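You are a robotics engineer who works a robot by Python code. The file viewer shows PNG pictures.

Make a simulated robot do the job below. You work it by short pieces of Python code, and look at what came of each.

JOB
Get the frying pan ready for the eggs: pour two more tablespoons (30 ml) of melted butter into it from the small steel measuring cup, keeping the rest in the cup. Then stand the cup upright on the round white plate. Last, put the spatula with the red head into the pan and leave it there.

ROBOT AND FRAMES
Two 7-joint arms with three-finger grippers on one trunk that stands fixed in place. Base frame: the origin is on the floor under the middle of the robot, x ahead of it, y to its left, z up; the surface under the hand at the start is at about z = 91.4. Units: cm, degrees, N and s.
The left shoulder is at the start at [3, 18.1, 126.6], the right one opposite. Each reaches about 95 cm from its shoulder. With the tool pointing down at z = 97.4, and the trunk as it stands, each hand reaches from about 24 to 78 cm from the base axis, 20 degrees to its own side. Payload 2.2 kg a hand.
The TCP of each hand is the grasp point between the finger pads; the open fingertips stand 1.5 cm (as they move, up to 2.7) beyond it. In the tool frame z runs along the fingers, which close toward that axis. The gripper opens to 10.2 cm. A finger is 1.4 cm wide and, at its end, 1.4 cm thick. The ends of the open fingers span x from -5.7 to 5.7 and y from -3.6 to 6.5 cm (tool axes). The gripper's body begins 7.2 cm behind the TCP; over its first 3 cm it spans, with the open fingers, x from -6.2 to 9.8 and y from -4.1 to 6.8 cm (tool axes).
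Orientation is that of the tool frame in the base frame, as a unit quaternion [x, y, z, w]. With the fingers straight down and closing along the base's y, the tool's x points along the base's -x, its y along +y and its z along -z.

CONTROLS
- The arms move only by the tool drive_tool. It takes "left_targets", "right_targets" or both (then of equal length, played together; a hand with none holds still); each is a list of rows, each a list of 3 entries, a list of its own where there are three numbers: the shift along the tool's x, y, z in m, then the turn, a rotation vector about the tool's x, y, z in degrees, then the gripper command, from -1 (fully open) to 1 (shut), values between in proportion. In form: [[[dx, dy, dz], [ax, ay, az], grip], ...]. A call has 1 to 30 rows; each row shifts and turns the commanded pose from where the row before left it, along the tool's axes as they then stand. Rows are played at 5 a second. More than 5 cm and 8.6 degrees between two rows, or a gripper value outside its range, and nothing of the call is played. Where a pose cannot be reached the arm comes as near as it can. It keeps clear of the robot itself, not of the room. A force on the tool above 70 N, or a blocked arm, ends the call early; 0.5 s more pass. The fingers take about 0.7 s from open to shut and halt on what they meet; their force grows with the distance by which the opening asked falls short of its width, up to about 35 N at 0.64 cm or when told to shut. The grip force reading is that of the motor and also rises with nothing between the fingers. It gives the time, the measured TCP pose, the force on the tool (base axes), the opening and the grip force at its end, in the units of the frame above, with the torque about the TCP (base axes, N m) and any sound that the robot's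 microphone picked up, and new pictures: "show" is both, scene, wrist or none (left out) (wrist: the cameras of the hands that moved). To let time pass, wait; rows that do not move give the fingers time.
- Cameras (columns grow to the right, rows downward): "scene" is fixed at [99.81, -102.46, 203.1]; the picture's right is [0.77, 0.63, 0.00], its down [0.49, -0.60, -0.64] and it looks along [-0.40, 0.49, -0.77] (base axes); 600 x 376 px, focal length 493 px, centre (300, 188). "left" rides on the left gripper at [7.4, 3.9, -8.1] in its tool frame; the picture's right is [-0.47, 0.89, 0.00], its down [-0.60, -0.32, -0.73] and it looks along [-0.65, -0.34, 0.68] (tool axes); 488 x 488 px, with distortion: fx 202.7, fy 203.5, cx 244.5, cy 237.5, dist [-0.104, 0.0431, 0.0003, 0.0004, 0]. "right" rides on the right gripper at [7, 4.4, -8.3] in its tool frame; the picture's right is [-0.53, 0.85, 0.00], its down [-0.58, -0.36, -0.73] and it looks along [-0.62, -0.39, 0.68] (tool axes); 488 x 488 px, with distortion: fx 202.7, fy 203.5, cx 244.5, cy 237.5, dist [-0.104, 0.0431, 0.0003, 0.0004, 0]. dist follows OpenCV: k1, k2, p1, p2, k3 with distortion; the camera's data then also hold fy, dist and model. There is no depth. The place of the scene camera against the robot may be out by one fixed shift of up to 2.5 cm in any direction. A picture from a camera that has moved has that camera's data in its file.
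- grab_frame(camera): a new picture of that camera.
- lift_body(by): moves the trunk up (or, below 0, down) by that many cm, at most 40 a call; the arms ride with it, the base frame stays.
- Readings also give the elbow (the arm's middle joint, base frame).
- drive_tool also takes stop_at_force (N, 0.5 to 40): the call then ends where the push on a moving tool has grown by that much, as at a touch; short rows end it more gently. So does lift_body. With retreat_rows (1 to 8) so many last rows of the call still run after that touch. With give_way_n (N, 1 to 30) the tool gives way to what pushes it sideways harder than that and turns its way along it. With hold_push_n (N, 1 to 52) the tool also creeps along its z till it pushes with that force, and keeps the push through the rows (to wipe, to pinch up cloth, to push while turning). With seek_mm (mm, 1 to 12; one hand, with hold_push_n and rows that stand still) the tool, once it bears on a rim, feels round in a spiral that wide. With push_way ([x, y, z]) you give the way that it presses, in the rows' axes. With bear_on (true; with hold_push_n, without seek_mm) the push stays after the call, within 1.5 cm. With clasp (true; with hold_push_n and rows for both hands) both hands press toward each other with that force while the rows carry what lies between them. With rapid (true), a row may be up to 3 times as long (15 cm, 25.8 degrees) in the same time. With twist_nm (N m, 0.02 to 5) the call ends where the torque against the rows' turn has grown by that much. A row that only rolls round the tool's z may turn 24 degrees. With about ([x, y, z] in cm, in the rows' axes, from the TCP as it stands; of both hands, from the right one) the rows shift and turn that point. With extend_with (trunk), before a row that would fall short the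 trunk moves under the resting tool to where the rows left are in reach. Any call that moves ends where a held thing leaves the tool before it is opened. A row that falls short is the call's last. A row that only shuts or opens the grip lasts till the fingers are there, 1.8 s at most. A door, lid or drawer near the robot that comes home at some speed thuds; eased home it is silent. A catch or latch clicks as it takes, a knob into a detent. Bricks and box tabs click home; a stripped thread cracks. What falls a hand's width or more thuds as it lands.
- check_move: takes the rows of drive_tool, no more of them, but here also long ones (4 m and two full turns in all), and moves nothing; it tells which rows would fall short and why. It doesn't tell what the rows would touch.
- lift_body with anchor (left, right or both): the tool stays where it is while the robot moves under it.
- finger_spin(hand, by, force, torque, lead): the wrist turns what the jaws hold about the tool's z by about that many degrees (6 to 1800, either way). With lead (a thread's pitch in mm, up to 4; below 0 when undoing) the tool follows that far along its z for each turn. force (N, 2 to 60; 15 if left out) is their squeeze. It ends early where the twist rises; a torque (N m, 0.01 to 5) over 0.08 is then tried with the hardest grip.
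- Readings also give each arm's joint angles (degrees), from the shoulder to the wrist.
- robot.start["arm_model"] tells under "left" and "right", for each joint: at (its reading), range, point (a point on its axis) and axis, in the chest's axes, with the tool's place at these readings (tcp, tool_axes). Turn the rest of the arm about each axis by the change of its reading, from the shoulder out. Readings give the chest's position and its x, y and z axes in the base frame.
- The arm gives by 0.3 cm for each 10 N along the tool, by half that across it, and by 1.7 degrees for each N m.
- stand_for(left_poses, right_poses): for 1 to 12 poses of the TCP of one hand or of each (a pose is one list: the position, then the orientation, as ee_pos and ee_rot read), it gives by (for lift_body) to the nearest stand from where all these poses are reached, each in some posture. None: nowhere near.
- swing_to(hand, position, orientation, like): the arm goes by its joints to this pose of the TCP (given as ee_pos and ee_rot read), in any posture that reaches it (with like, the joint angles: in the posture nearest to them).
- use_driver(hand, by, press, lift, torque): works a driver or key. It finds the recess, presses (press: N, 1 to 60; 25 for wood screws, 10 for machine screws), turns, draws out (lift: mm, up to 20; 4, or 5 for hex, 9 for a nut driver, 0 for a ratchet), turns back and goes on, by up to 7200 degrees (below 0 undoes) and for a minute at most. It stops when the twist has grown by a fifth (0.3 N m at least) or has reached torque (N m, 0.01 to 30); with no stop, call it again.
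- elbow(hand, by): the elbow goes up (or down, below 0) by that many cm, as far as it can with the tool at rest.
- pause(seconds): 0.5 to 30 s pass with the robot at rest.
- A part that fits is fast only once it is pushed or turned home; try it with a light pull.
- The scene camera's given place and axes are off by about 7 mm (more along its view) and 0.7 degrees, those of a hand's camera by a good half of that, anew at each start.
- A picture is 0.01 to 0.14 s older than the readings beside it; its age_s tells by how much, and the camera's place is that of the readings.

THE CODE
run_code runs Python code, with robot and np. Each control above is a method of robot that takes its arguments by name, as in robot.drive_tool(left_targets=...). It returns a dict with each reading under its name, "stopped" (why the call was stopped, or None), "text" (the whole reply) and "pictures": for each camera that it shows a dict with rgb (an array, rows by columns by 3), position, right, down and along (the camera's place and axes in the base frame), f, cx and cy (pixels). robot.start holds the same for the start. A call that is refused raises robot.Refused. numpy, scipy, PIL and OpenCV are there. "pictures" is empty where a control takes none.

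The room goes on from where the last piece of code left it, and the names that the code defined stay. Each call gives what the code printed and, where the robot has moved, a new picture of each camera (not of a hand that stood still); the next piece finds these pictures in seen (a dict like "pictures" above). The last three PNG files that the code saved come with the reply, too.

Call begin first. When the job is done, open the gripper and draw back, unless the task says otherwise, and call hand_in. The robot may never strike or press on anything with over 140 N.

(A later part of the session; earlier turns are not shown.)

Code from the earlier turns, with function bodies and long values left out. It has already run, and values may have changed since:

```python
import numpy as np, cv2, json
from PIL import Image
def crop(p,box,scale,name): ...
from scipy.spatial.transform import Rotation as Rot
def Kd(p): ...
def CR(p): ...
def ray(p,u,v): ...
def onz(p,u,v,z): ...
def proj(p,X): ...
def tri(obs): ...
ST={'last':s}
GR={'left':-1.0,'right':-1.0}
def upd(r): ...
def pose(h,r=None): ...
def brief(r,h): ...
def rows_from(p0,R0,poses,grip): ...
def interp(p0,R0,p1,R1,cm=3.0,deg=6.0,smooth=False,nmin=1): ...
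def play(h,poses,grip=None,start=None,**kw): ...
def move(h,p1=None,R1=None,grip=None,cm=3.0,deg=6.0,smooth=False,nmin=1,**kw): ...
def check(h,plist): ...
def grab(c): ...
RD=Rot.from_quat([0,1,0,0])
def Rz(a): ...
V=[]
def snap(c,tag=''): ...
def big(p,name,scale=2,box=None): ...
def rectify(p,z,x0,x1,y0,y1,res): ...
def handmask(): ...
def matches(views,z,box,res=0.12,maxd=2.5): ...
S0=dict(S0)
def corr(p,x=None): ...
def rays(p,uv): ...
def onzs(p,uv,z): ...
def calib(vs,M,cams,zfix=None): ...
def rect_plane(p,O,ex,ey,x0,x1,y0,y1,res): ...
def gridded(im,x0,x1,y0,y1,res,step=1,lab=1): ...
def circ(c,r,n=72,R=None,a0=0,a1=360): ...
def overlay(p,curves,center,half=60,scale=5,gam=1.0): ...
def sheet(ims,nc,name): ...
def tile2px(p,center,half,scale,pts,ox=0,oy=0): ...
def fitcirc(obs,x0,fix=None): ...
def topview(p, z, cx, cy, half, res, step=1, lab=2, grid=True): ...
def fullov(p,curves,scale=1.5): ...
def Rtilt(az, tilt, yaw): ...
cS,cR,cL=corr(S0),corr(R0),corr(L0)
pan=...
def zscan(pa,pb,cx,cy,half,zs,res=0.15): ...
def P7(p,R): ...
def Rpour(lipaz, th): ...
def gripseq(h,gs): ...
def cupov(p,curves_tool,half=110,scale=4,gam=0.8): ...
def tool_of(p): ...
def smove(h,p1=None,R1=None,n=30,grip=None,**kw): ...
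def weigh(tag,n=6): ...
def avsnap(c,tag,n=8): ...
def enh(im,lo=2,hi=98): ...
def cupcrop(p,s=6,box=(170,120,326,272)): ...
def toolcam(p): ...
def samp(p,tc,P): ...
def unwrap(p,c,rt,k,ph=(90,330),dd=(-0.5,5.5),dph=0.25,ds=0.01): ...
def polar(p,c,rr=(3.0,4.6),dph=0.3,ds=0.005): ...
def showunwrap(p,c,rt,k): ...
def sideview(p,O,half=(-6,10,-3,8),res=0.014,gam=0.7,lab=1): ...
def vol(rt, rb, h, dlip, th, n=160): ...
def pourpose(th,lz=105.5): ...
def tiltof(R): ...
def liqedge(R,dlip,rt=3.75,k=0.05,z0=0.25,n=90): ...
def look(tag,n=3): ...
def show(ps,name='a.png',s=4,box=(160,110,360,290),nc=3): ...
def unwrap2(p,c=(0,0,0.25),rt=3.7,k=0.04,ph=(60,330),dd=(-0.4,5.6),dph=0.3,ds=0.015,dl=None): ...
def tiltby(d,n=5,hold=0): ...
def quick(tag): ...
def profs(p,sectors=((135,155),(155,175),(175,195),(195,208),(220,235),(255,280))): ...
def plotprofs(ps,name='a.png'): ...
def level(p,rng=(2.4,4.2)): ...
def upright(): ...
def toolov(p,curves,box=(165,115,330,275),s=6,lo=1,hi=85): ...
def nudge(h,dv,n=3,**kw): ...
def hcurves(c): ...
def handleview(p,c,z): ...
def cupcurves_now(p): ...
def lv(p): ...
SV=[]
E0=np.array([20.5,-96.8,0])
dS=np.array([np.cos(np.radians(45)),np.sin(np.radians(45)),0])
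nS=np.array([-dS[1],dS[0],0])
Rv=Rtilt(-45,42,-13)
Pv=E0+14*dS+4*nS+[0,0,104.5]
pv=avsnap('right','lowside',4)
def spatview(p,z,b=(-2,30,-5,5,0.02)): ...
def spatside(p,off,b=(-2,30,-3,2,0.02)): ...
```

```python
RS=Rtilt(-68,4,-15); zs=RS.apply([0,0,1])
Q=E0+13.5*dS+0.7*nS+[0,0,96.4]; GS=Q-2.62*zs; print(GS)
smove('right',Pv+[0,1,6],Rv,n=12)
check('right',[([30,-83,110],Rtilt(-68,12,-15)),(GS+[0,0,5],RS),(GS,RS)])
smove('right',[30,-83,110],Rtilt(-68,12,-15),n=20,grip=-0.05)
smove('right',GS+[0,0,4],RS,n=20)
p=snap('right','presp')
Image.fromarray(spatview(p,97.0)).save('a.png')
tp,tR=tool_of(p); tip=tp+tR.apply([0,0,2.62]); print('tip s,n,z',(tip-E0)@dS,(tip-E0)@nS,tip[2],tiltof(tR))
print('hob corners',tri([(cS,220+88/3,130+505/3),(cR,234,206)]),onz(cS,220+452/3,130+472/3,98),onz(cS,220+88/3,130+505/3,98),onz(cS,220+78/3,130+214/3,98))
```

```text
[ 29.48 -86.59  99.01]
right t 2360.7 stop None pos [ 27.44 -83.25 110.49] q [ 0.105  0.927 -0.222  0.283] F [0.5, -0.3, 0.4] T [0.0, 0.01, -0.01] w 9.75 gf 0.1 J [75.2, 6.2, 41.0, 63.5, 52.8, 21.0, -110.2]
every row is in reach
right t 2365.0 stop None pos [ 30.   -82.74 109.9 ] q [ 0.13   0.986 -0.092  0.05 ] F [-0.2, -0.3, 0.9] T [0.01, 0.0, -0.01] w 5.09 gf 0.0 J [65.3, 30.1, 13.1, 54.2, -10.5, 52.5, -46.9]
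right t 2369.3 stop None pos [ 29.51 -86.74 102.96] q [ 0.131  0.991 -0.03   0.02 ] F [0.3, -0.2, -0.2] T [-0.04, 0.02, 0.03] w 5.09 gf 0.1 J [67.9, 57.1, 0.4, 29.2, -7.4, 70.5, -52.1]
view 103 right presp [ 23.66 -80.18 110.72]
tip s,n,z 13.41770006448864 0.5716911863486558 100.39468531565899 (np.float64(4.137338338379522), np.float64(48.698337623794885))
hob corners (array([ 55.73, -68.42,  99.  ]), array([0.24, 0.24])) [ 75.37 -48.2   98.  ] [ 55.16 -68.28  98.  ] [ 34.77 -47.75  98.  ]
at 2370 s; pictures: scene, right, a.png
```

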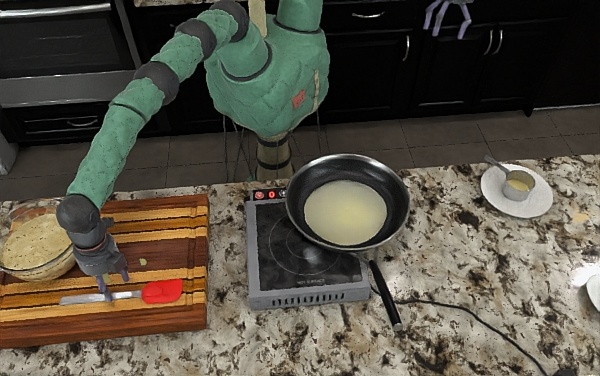

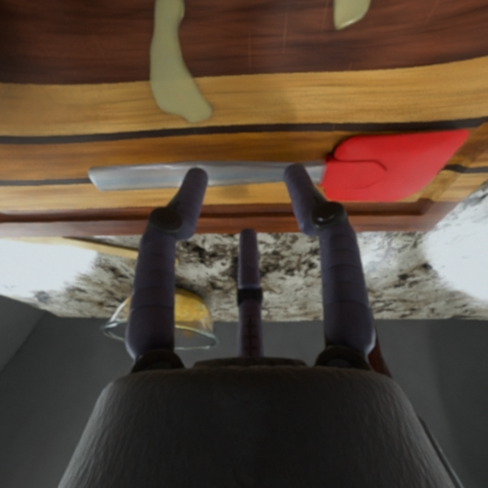

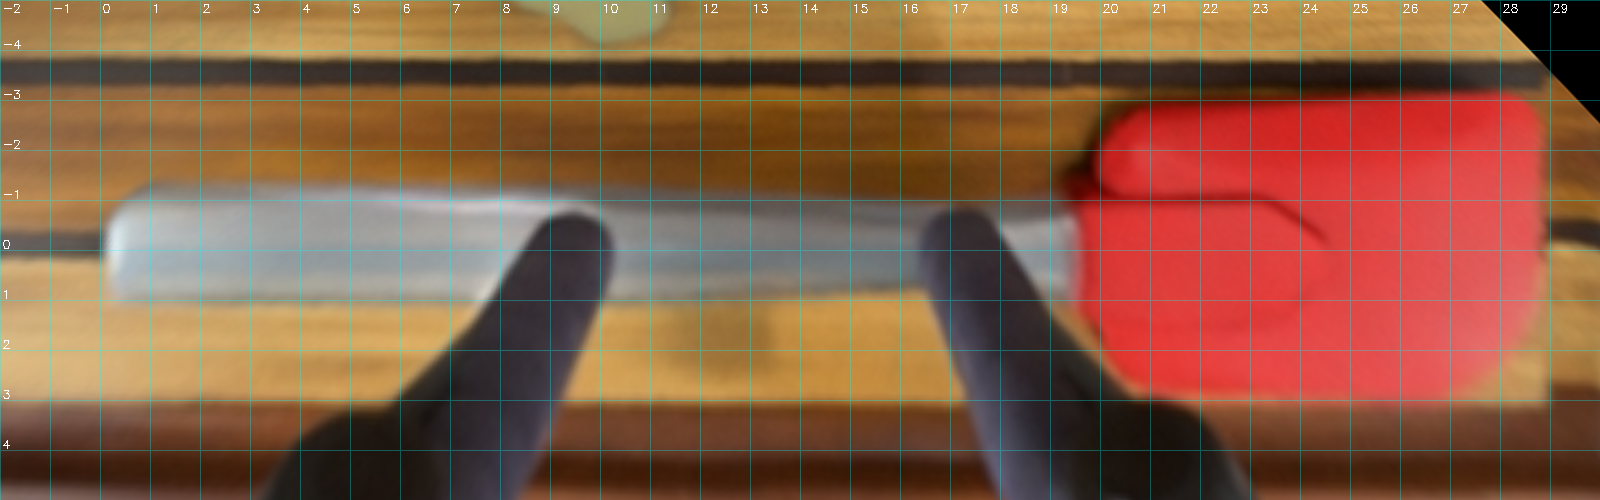

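```python
GS2=GS+0.08*nS
move('right',GS2+[0,0,1.2],RS,cm=0.25,stop_at_force=3)
p=snap('right','presp2')
r=move('right',GS2+[0,0,-0.5],RS,cm=0.08,stop_at_force=2.5)
r=upd(robot.pause(seconds=1.5)); print(r['right_mean force'],r['right_ee_pos'],r['right_torque'])
p2=snap('right','touchb')
tp,tR=tool_of(p2); tip=tp+tR.apply([0,0,2.62]); print('tip s,n,z',(tip-E0)@dS,(tip-E0)@nS,tip[2],tiltof(tR))
Image.fromarray(np.vstack([spatview(p,97.0),spatview(p2,97.0)])).save('a.png')
```

```text
right t 2372.7 stop None pos [ 29.5  -86.39 100.28] q [ 0.13   0.991 -0.029  0.012] F [0.5, -0.4, -0.4] T [0.01, 0.04, 0.02] w 5.09 gf 0.0 J [67.9, 59.8, 0.5, 28.0, -8.2, 69.4, -51.7]
view 104 right presp2 [ 23.86 -79.95 108.1 ]
right t 2377.1 stop stopped in row 17 (right hand): the force on the tool changed by as much as was asked; the commanded pose now lies on the row's line, as far along as the tool got pos [ 29.41 -86.46  99.26] q [ 0.13   0.991 -0.029  0.015] F [-0.1, 0.3, 0.5] T [0.03, 0.01, -0.03] w 5.09 gf 0.2 J [68.1, 61.0, 0.4, 27.3, -7.8, 68.9, -52.0]
[0.41, -0.1, 1.11] [29.4, -86.47, 99.27] [0.02, -0.02, -0.02]
view 105 right touchb [ 23.7  -80.06 106.99]
tip s,n,z 13.484654194795299 0.6632499618923546 96.63711322192212 (np.float64(4.058427404192107), np.float64(53.447229084113594))
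at 2379 s; pictures: scene, right, a.png
```

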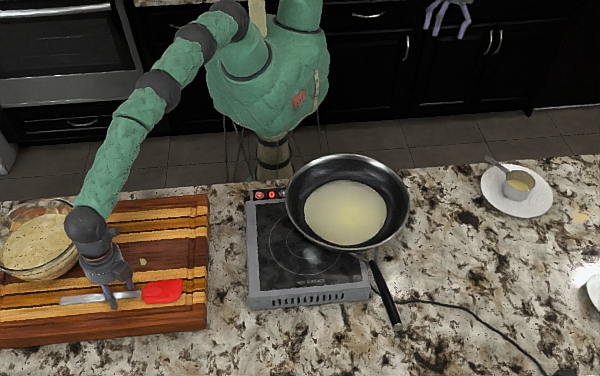

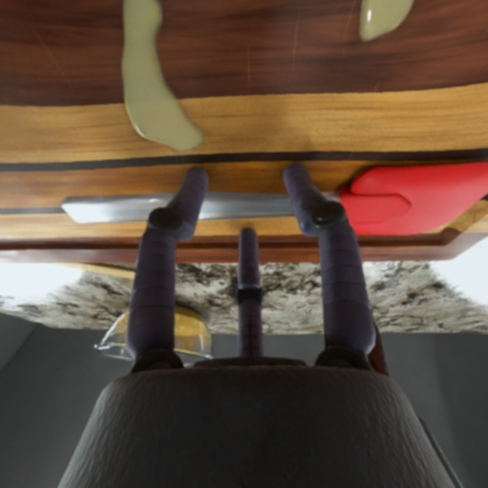

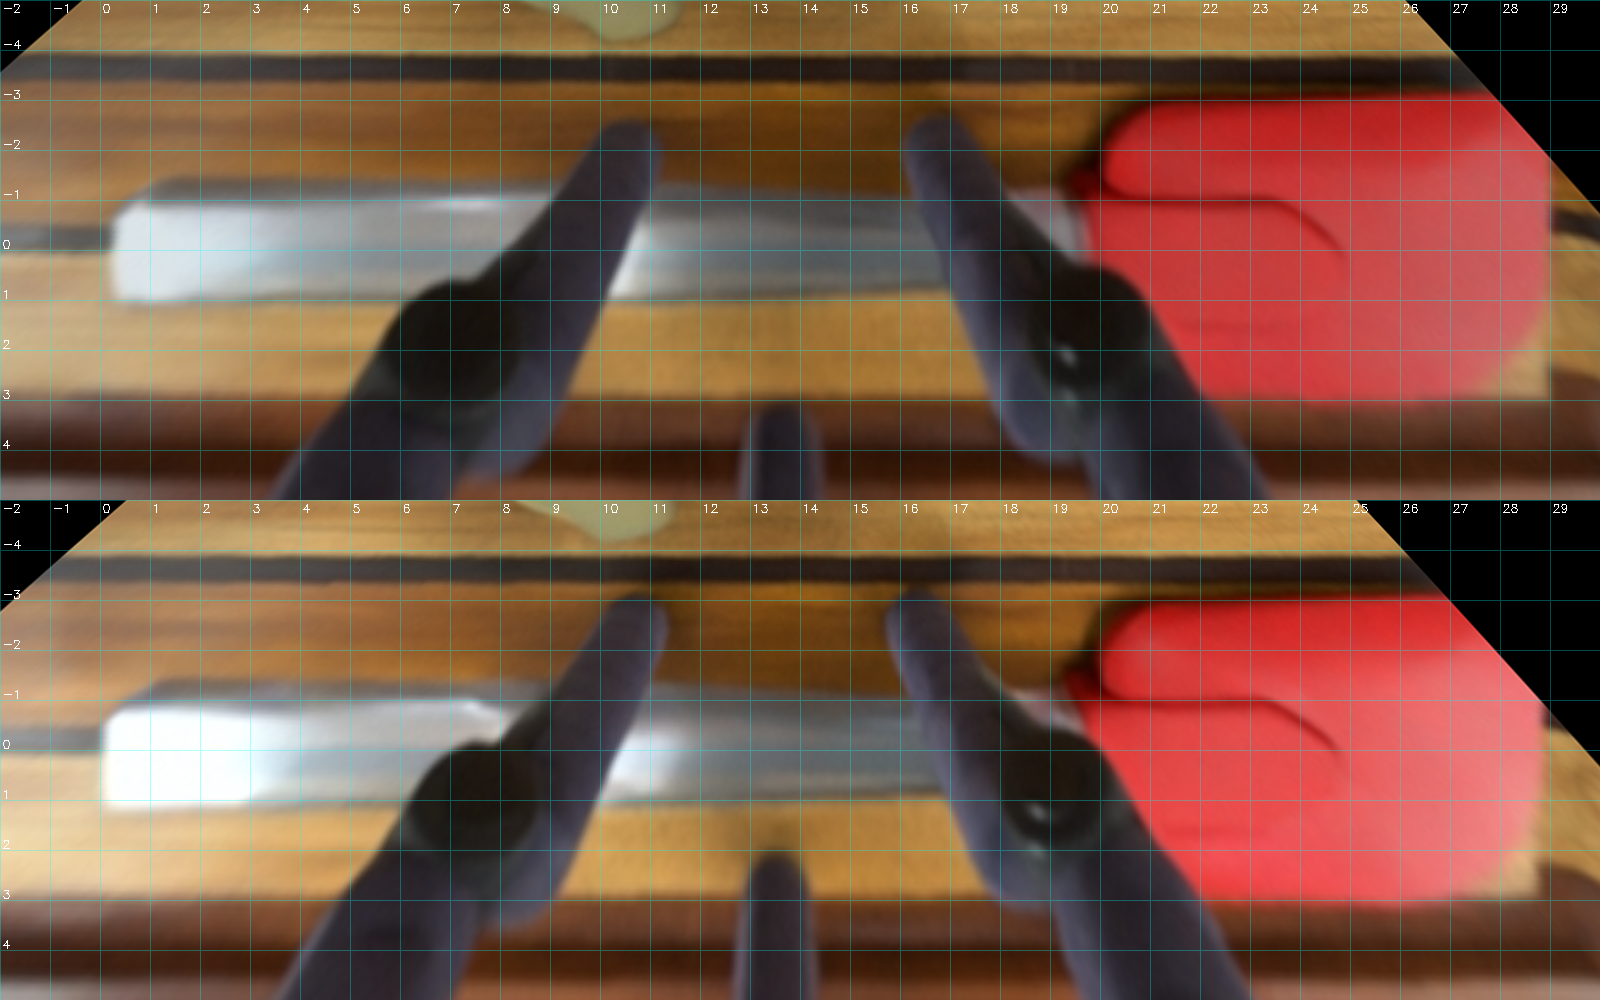

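```python
nudge('right',np.array([0,0,0.1])-0.08*nS,n=2)
r=gripseq('right',[0.08,0.08,0.2,0.2,0.3,0.3,0.3])
for g in (0.38,0.46,0.54,0.62,0.70):
    r=gripseq('right',[g,g,g])
    if r['right_grip_force']>30: break
r=upd(robot.pause(seconds=1.5)); print(r['right_mean force'])
pa=snap('right','spheld')
nudge('right',[0,0.1,1.5],n=8)
r=upd(robot.pause(seconds=5)); print(r['right_mean force'],r['right_torque'],r['right_grip_width'],r['right_grip_force'])
pb=snap('right','splift')
Image.fromarray(np.vstack([cv2.resize(q['rgb'][120:300],None,fx=3,fy=3,interpolation=cv2.INTER_CUBIC) for q in (pa,pb)])).save('a.png')
```

```text
right t 2382.4 stop None pos [ 29.61 -86.6   99.3 ] q [ 0.132  0.991 -0.03   0.018] F [0.0, 0.7, 0.7] T [0.04, -0.01, 0.02] w 3.32 gf 0.0 J [68.2, 59.6, 1.3, 28.6, -7.6, 67.6, -52.0]
right t 2383.3 stop None pos [ 29.61 -86.62  99.31] q [ 0.131  0.991 -0.03   0.016] F [0.9, 0.6, 0.6] T [0.03, 0.02, 0.03] w 3.11 gf 9.0 J [68.2, 60.4, 0.7, 27.8, -7.7, 68.5, -52.0]
right t 2384.0 stop None pos [ 29.61 -86.62  99.32] q [ 0.13   0.991 -0.032  0.019] F [0.4, 0.5, 0.5] T [-0.02, 0.01, 0.03] w 3.05 gf 31.9 J [68.2, 59.5, 1.4, 28.7, -7.5, 67.5, -52.0]
[0.36, -0.24, 1.07]
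view 106 right spheld [ 23.7  -80.14 107.07]
[0.11, -0.01, -0.75] [-0.01, 0.0, 0.0] 3.05 30.9
view 107 right splift [ 23.83 -79.89 108.56]
at 2394 s; pictures: scene, right, a.png
```

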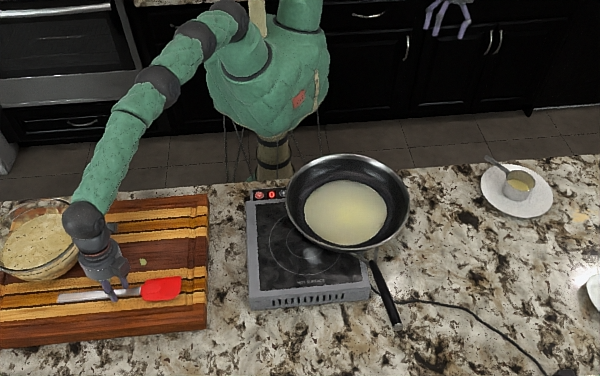

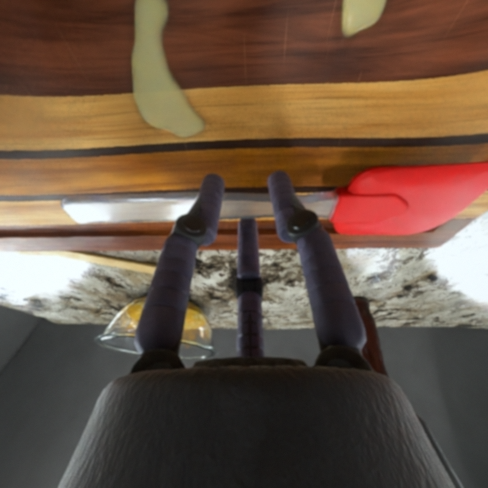

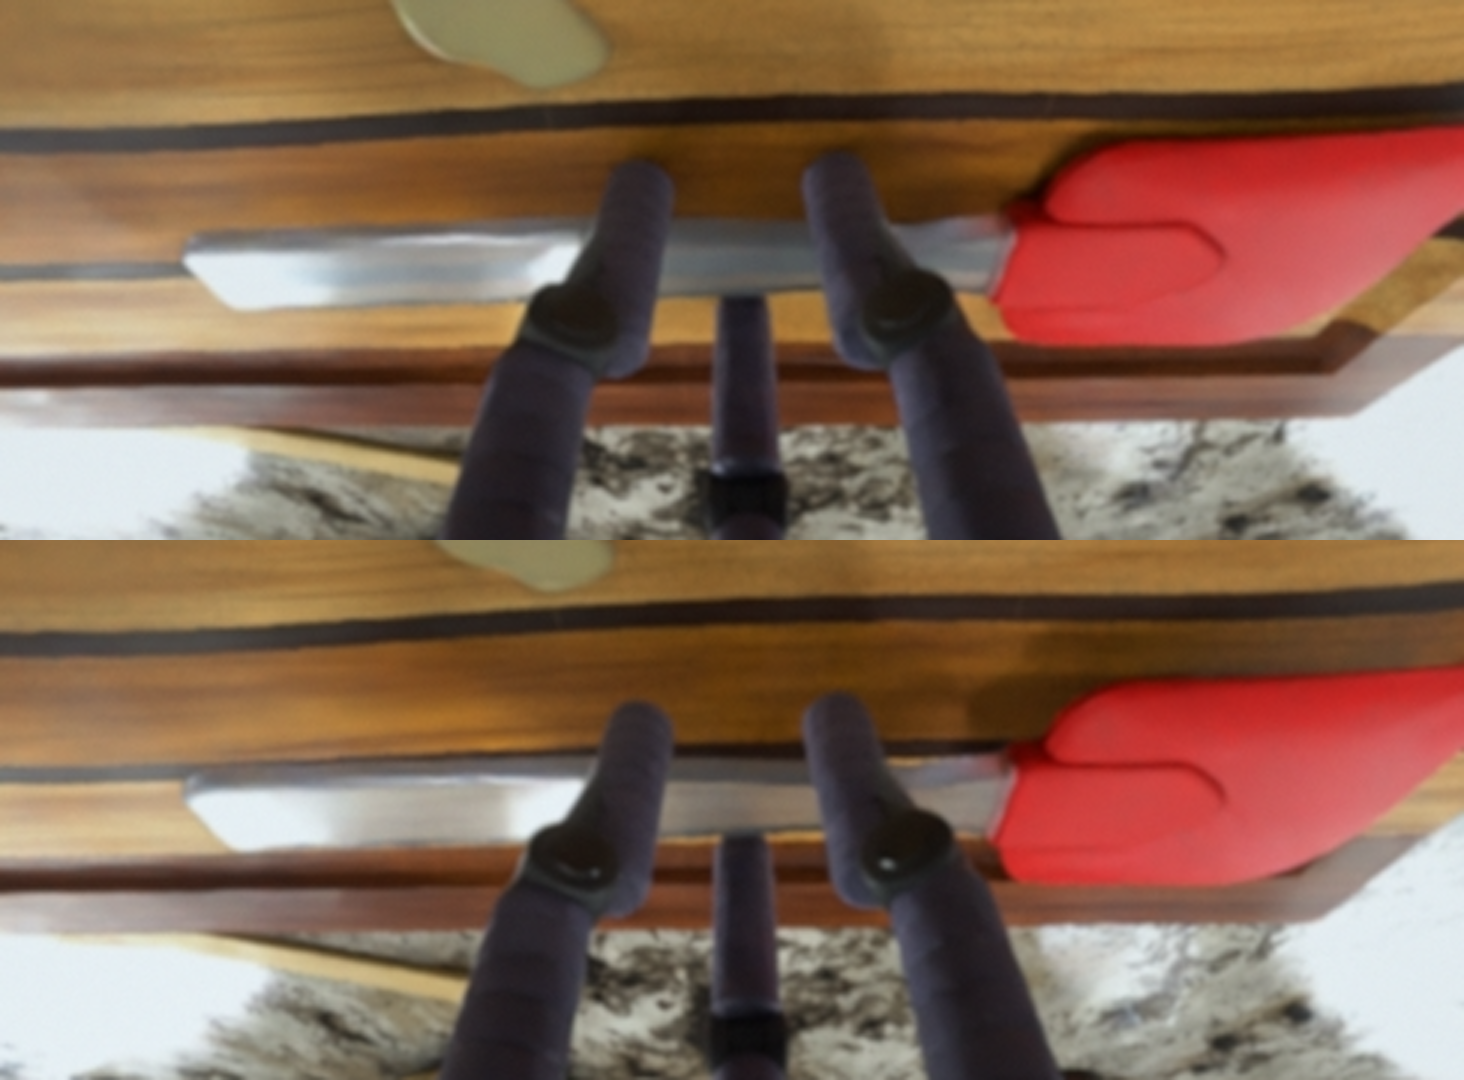

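```python
gripseq('right',[0.62,0.62,0.62])
tp,tR=tool_of(pa); Rs0=Rz(45); Os=E0+0.1*nS+[0,0,96.4]
sT=tR.inv().apply(Os-tp); RsT=tR.inv()*Rs0      # spatula frame in tool frame
def spat_pts(tp,tR,P): return tp+tR.apply(sT+RsT.apply(P))
outline=np.array([[s_,y_,0.8] for s_ in np.arange(0,19,1.) for y_ in (-1,1)]+[[s_,y_,0.45] for s_ in np.arange(21,28.7,0.7) for y_ in (-3,3)]+[[28.6,y_,0.4] for y_ in np.arange(-2,3,0.7)])
def placepose(pitch,dz,tipr=8.5,side=1.0,az=-45):
    d=np.array([np.cos(np.radians(az)),np.sin(np.radians(az)),0]); sd=np.array([d[1],-d[0],0])  # toward the hob's middle
    Rs=Rz(az)*Rot.from_euler('y',pitch,degrees=True); tip=np.array([pan[0],pan[1],98.8+dz])+tipr*d+side*sd
    O=tip-Rs.apply([28.6,0,0.3]); R=Rs*RsT.inv(); return O-R.apply(sT),R
Pp,Rp=placepose(12.7,0); print(Pp,tiltof(Rp),spat_pts(Pp,Rp,[[0,0,0],[4,0,0],[28.6,0,0.3]]))
P0,_=pose('right')
check('right',[(P0+[3,5,5],RS),([37,-72,115],Rtilt(-68,3,-15)),([48,-45,118],Rz(-70)*RD),placepose(12.7,9),placepose(12.7,0)])
smove('right',P0+[3,5,5],RS,n=16)
smove('right',[37,-72,115],Rtilt(-68,3,-15),n=20)
smove('right',[48,-45,118],Rz(-70)*RD,n=28)
smove('right',*placepose(12.7,7),n=26)
p=snap('right','spabove'); tp,tR=tool_of(p); W=spat_pts(tp,tR,outline)
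sc=snap('scene')
Image.fromarray(fullov(corr(p),[W,circ(pan[:3],pan[3],120)],2)).save('a.png')
Image.fromarray(overlay(corr(sc),[W,circ(pan[:3],pan[3],120)],pan[:3],85,5)).save('b.png')
```

```text
right t 2394.5 stop None pos [ 29.63 -86.5  100.92] q [ 0.131  0.991 -0.03   0.018] F [-0.6, -1.2, -0.8] T [-0.01, -0.05, -0.03] w 3.05 gf 31.4 J [67.9, 58.0, 1.3, 29.4, -7.7, 68.5, -51.8]
[ 53.69 -30.24 104.7 ] (np.float64(14.78690539941482), np.float64(105.0815950054713)) [[ 43.45 -20.93 104.79]
 [ 46.21 -23.69 103.92]
 [ 63.22 -40.71  98.8 ]]
every row is in reach
right t 2398.1 stop None pos [ 32.6  -81.47 105.89] q [ 0.131  0.991 -0.03   0.018] F [0.4, -0.3, -1.1] T [-0.03, 0.04, 0.05] w 3.05 gf 31.6 J [63.3, 40.7, 9.3, 45.5, -10.1, 62.4, -45.7]
right t 2402.2 stop None pos [ 36.94 -71.94 114.95] q [ 0.13   0.991 -0.022  0.014] F [1.5, 0.2, -0.6] T [-0.02, 0.01, -0.02] w 3.05 gf 31.8 J [53.8, 22.8, 13.8, 61.0, -13.7, 63.4, -35.0]
right t 2408.0 stop None pos [ 48.16 -44.92 117.91] q [ 0.573  0.819 -0.004 -0.003] F [-0.1, 0.1, -0.1] T [-0.01, 0.02, 0.01] w 3.05 gf 31.4 J [24.0, 7.4, 25.2, 79.2, -21.2, 61.8, 55.1]
right t 2414.3 stop None pos [ 53.79 -30.4  111.65] q [ 0.786  0.606 -0.048 -0.117] F [0.5, -1.3, 0.4] T [0.03, 0.04, 0.0] w 3.05 gf 30.7 J [11.7, 23.8, 26.6, 68.9, -15.6, 71.1, 101.7]
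view 108 right spabove [ 61.42 -25.64 119.12]
view 109 scene  [  99.81 -102.46  203.1 ]
at 2415 s; pictures: scene, right, a.png, b.png
```

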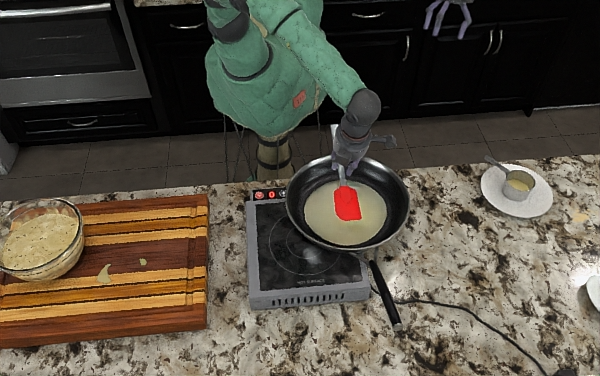

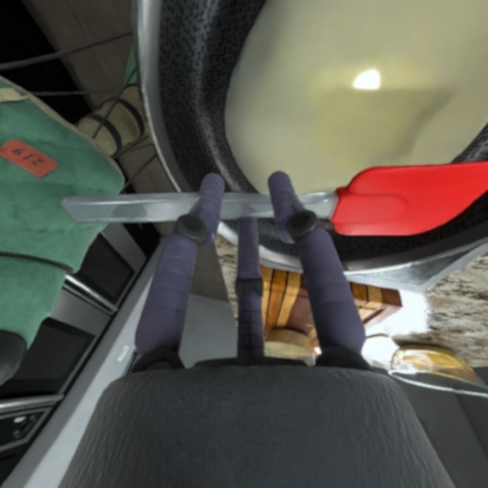

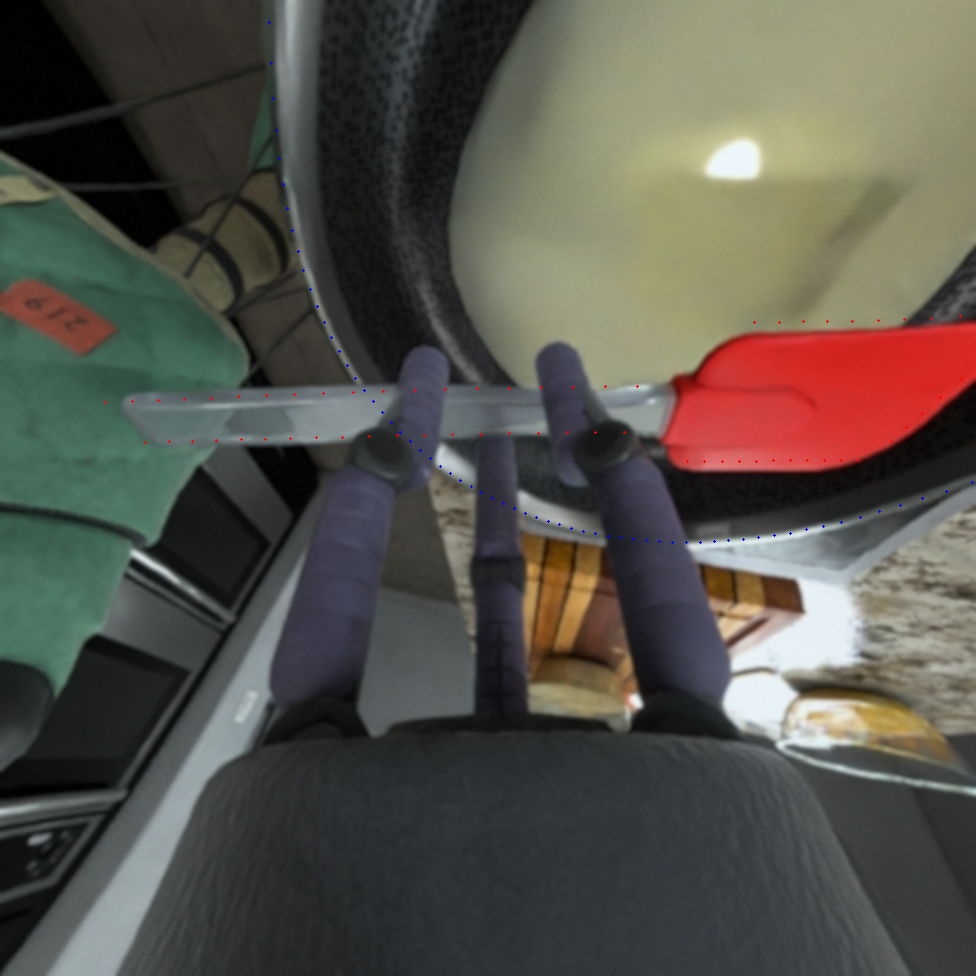

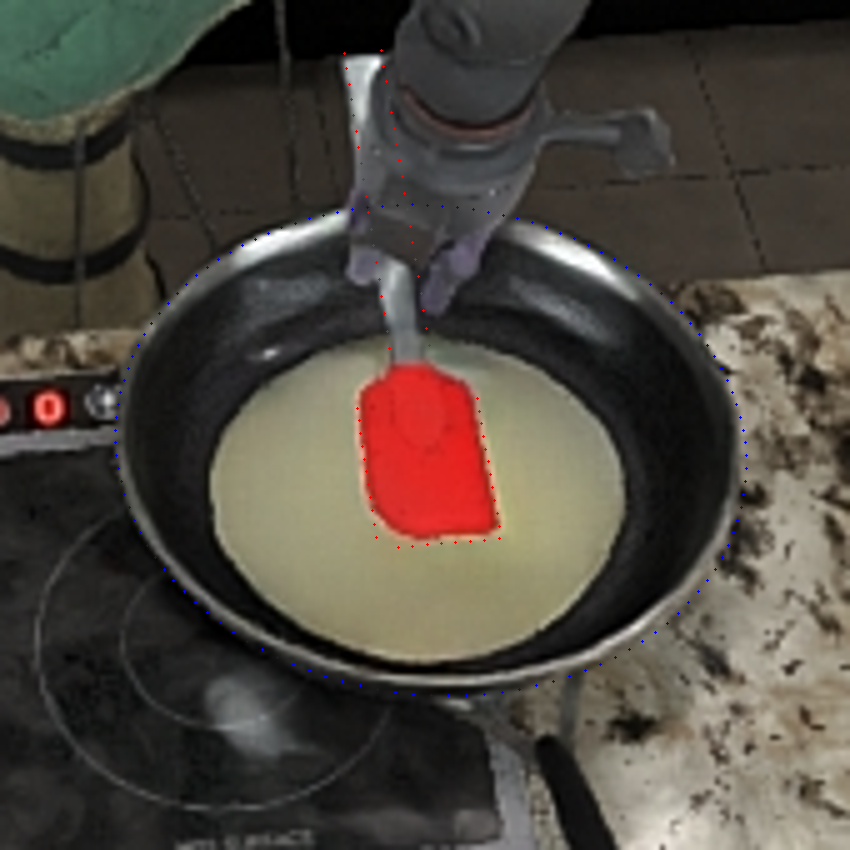

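```python
smove('right',*placepose(12.5,2.0,tipr=9),n=16)
P1,R1=placepose(12.5,-0.8,tipr=9)
r=move('right',P1,R1,cm=0.095,stop_at_force=1.5)
ts=[]
for i in range(6):
    r=upd(robot.pause(seconds=0.6)); ts.append(r['right_torque']+r['right_mean force'])
print(np.mean(ts,0))
p=snap('right','sptouch'); tp,tR=tool_of(p); W=spat_pts(tp,tR,outline); print(spat_pts(tp,tR,[[0,0,0],[3.5,0,0],[28.6,0,0.3]]))
sc=snap('scene')
Image.fromarray(fullov(corr(p),[W,circ(pan[:3],pan[3],120)],2)).save('a.png')
Image.fromarray(overlay(corr(sc),[W,circ(pan[:3],pan[3],120)],pan[:3],85,5)).save('b.png')
```

```text
right t 2418.9 stop None pos [ 53.88 -30.53 106.59] q [ 0.786  0.606 -0.049 -0.116] F [0.1, -0.3, -0.8] T [0.02, 0.03, 0.01] w 3.05 gf 31.3 J [13.5, 27.3, 28.5, 68.2, -16.5, 66.3, 101.4]
right t 2423.5 stop stopped in row 21 (right hand): the force on the tool changed by as much as was asked; the commanded pose now lies on the row's line, as far along as the tool got pos [ 53.97 -30.48 105.01] q [ 0.786  0.606 -0.049 -0.116] F [0.4, 0.0, -1.5] T [0.0, 0.01, 0.0] w 3.05 gf 30.7 J [14.1, 28.7, 29.0, 67.7, -16.8, 64.8, 101.3]
[ 0.01 -0.01  0.   -0.    0.04 -0.5 ]
view 110 right sptouch [ 61.7  -26.01 112.38]
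[[ 43.76 -21.28 104.93]
 [ 46.17 -23.71 104.18]
 [ 63.5  -41.14  99.11]]
view 111 scene  [  99.81 -102.46  203.1 ]
at 2428 s; pictures: scene, right, a.png, b.png
```

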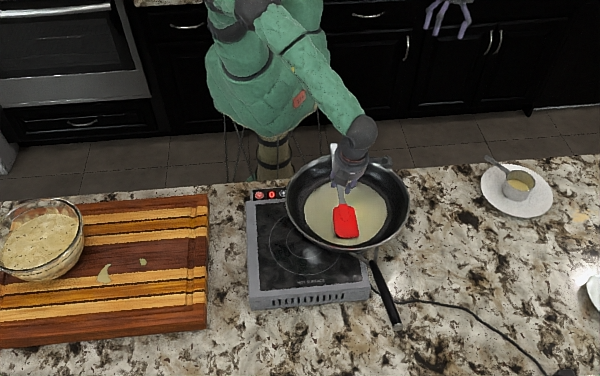

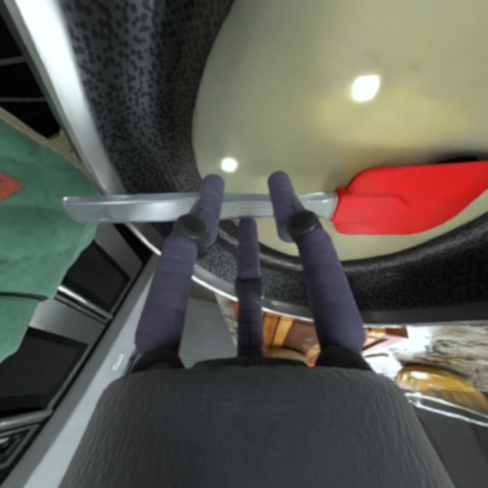

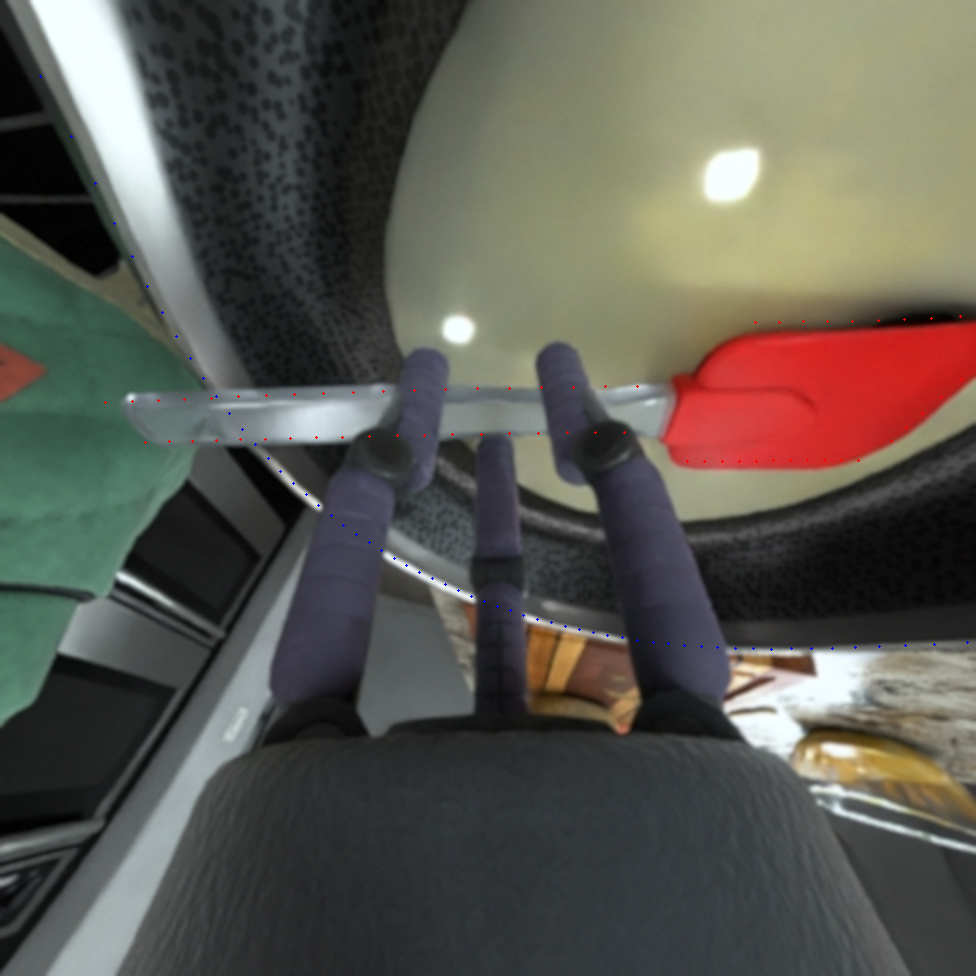

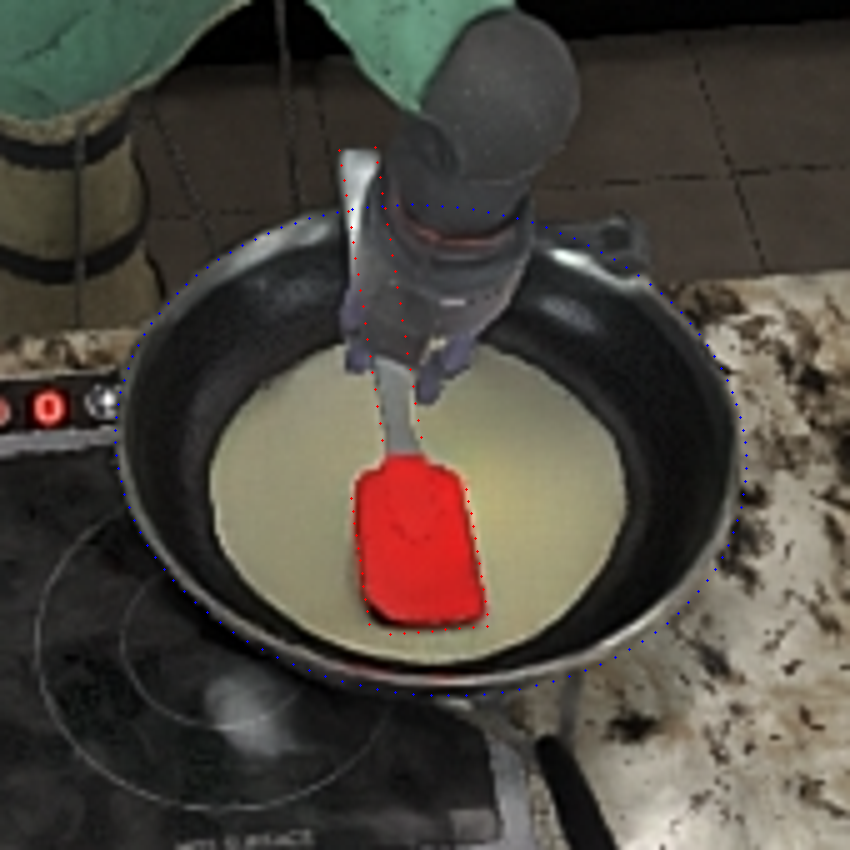

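```python
def wrench(h,n=5):
    ts=[]
    for i in range(n):
        r=upd(robot.pause(seconds=0.6)); ts.append(r[h+'_torque']+r[h+'_mean force'])
    return np.mean(ts,0)
for k in range(6):
    nudge('right',[0,0,-0.07],n=2); w=wrench('right'); print(w,ST['last']['right_ee_pos'])
    if w[5]>-0.15: break
```

```text
[ 0.1   0.09 -0.04  0.6   0.1   0.59] [53.95, -30.5, 104.96]
at 2432 s; pictures: scene
```

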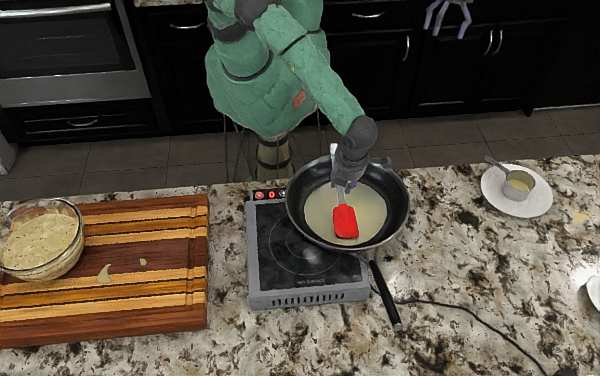

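```python
gripseq('right',[0.46,0.46,0.38,0.38,0.3,0.3,0.2,0.2,0.05,0.05,0.05])
upd(robot.pause(seconds=1.0)); pa2=snap('right','sprel')
P0,R0_=pose('right'); zt=R0_.apply([0,0,1])
move('right',P0-5*zt,R0_,cm=0.35,stop_at_force=2.5)
pb2=snap('right','spback')
smove('right',[52,-34,122],Rz(-95)*RD,n=18,grip=-1)
pc2=snap('right','spback2')
sheet([pa2['rgb'],pb2['rgb'],pc2['rgb']],3,'a.png')
```

```text
right t 2435.0 stop None pos [ 53.91 -30.8  104.96] q [ 0.786  0.605 -0.049 -0.12 ] F [0.1, -0.5, -0.4] T [0.0, 0.01, -0.04] w 4.67 gf 0.1 J [14.3, 29.0, 28.8, 67.4, -16.5, 65.3, 101.0]
view 112 right sprel [ 61.68 -26.15 112.29]
right t 2440.1 stop None pos [ 55.12 -31.3  109.58] q [ 0.786  0.605 -0.049 -0.12 ] F [0.4, -0.3, -0.6] T [0.02, -0.02, 0.0] w 4.67 gf 0.0 J [13.0, 28.4, 25.6, 65.2, -15.6, 71.4, 100.3]
view 113 right spback [ 62.98 -26.72 117.05]
right t 2444.4 stop None pos [ 51.99 -33.86 122.12] q [0.736 0.677 0.002 0.002] F [-0.2, -0.8, -0.3] T [-0.02, 0.0, -0.01] w 9.97 gf 0.0 J [9.7, 6.9, 26.2, 78.5, -21.6, 66.1, 93.6]
view 114 right spback2 [ 56.86 -27.35 130.44]
at 2445 s; pictures: scene, right, a.png
```

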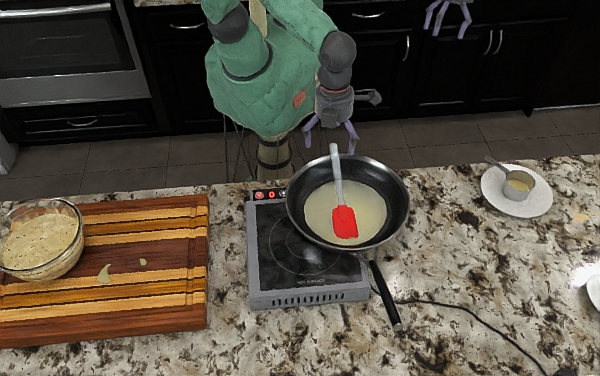

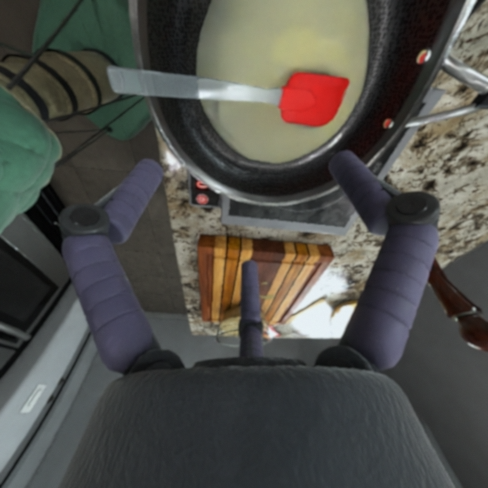

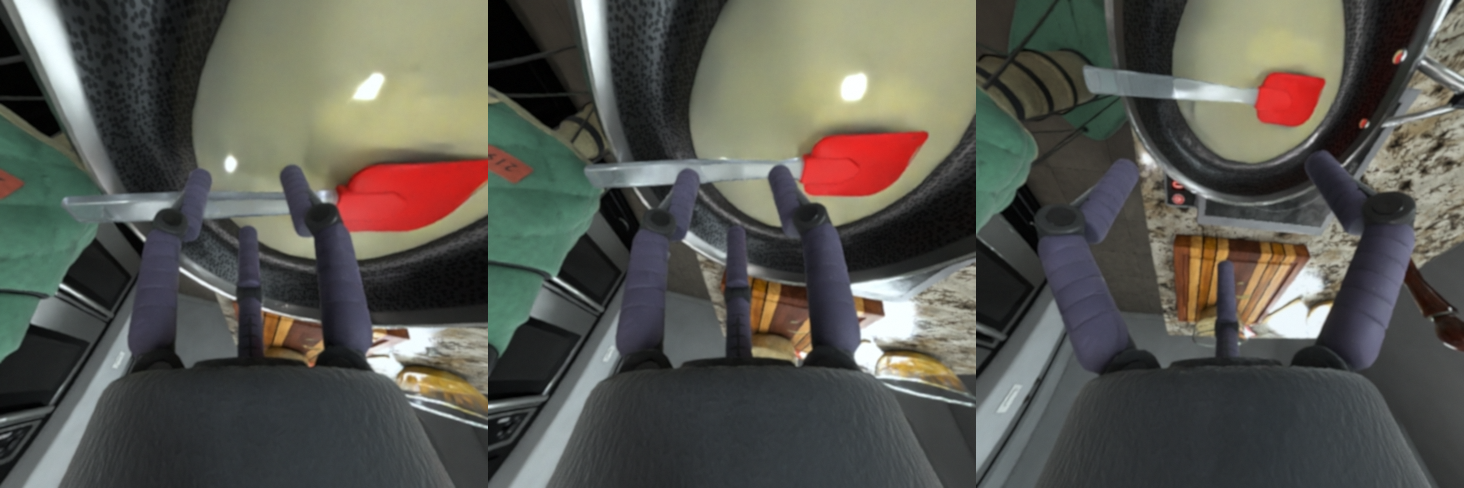

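```python
smove('right',[35,-52,134],Rz(-10)*RD,n=26)
f1=avsnap('scene','fin1',3)
upd(robot.pause(seconds=15))
f2=avsnap('scene','fin2',3)
d1=np.abs(cv2.GaussianBlur(f2['f32'],(0,0),1)-cv2.GaussianBlur(S0['rgb'].astype(np.float32),(0,0),1)).mean(2)
d2=np.abs(cv2.GaussianBlur(f2['f32'],(0,0),1)-cv2.GaussianBlur(f1['f32'],(0,0),1)).mean(2)
Image.fromarray(np.clip(np.vstack([d1,d2])*4,0,255).astype(np.uint8)).resize((900,1128)).save('a.png')
big(f2,'b.png',2.5,(0,120,600,376))
P=topview(corr(V[SV[1]]),96.45,24,-82,7,0.02); Image.fromarray(P).save('c.png')
```

```text
right t 2450.9 stop None pos [ 34.96 -52.3  134.  ] q [0.088 0.996 0.001 0.   ] F [-0.4, -0.3, 0.0] T [-0.01, 0.02, 0.04] w 9.97 gf 0.0 J [34.1, -7.4, 14.3, 83.1, -16.6, 78.9, -22.5]
view 115 scene fin1 [  99.81 -102.46  203.1 ]
view 116 scene fin2 [  99.81 -102.46  203.1 ]
at 2469 s; pictures: scene, right, a.png, b.png, c.png
```

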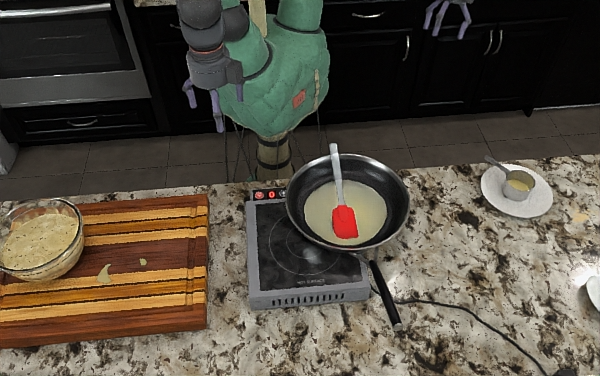

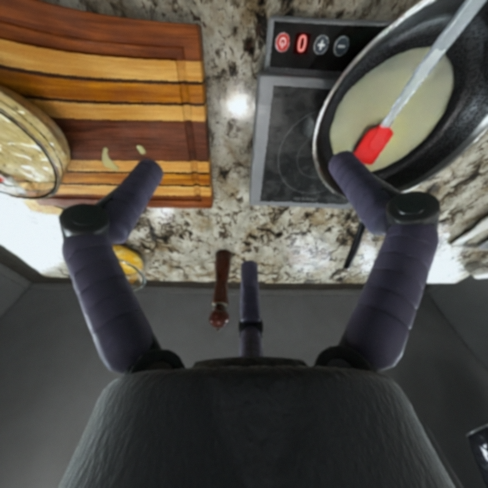

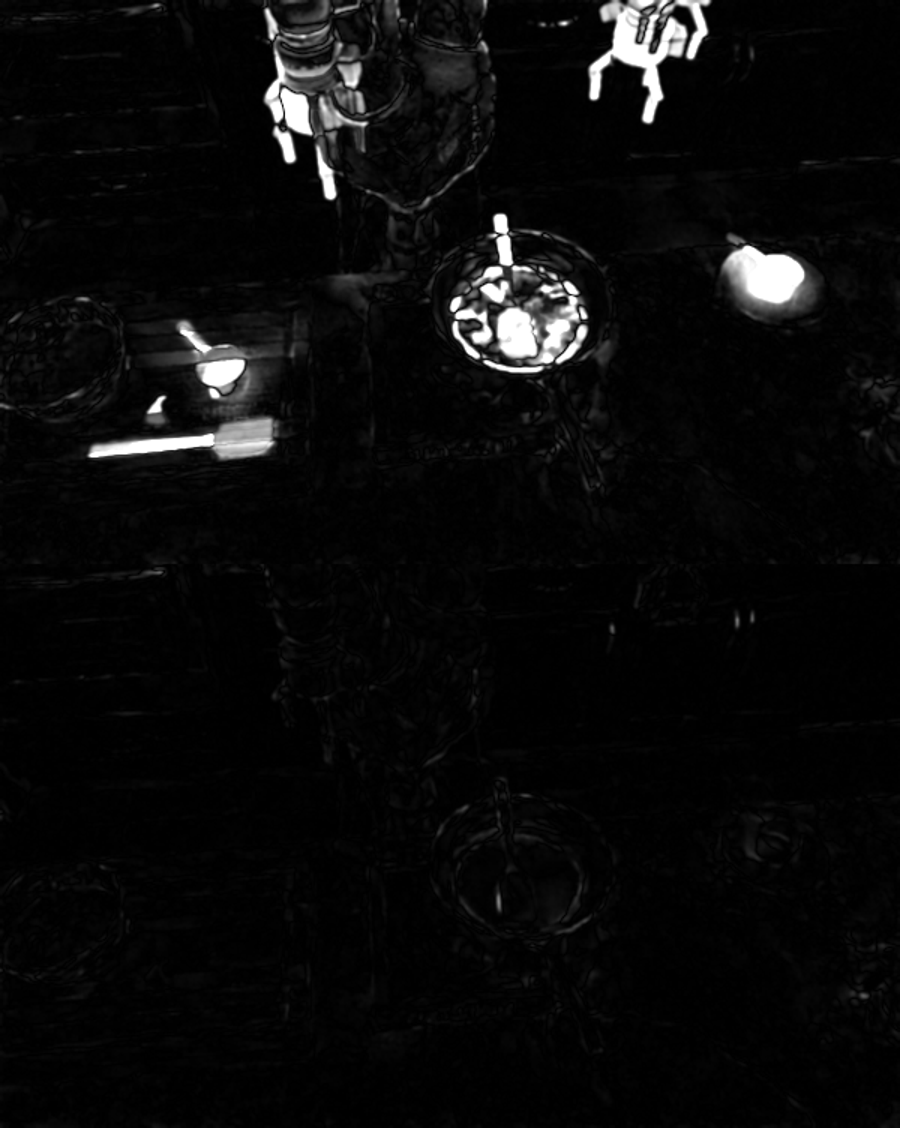

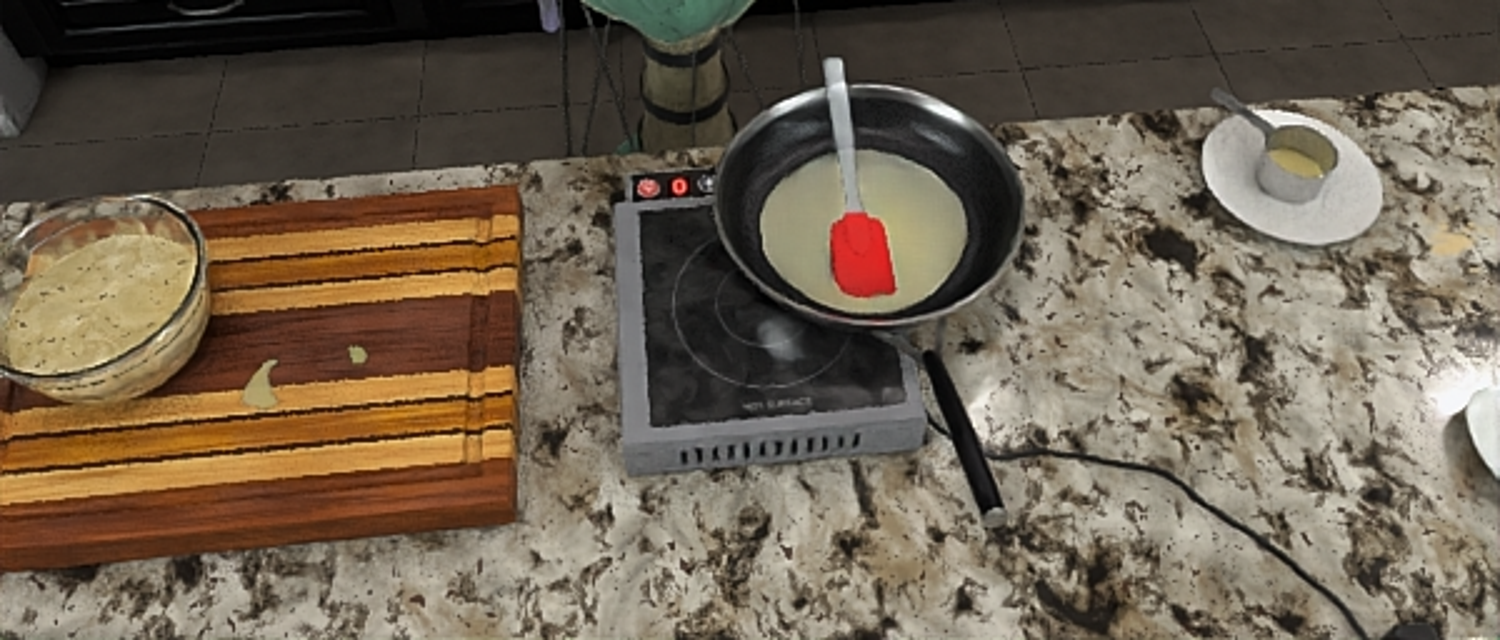

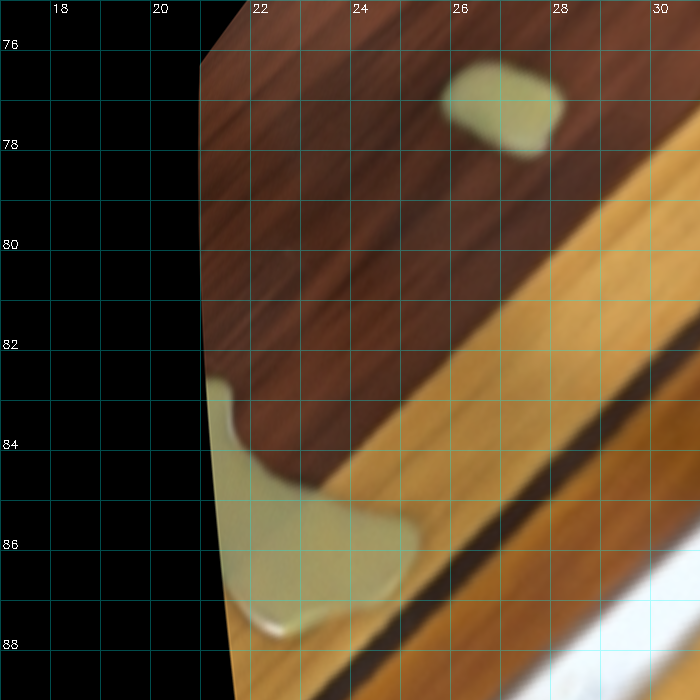

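Request:
hand_in()

```text
Handed in.
```

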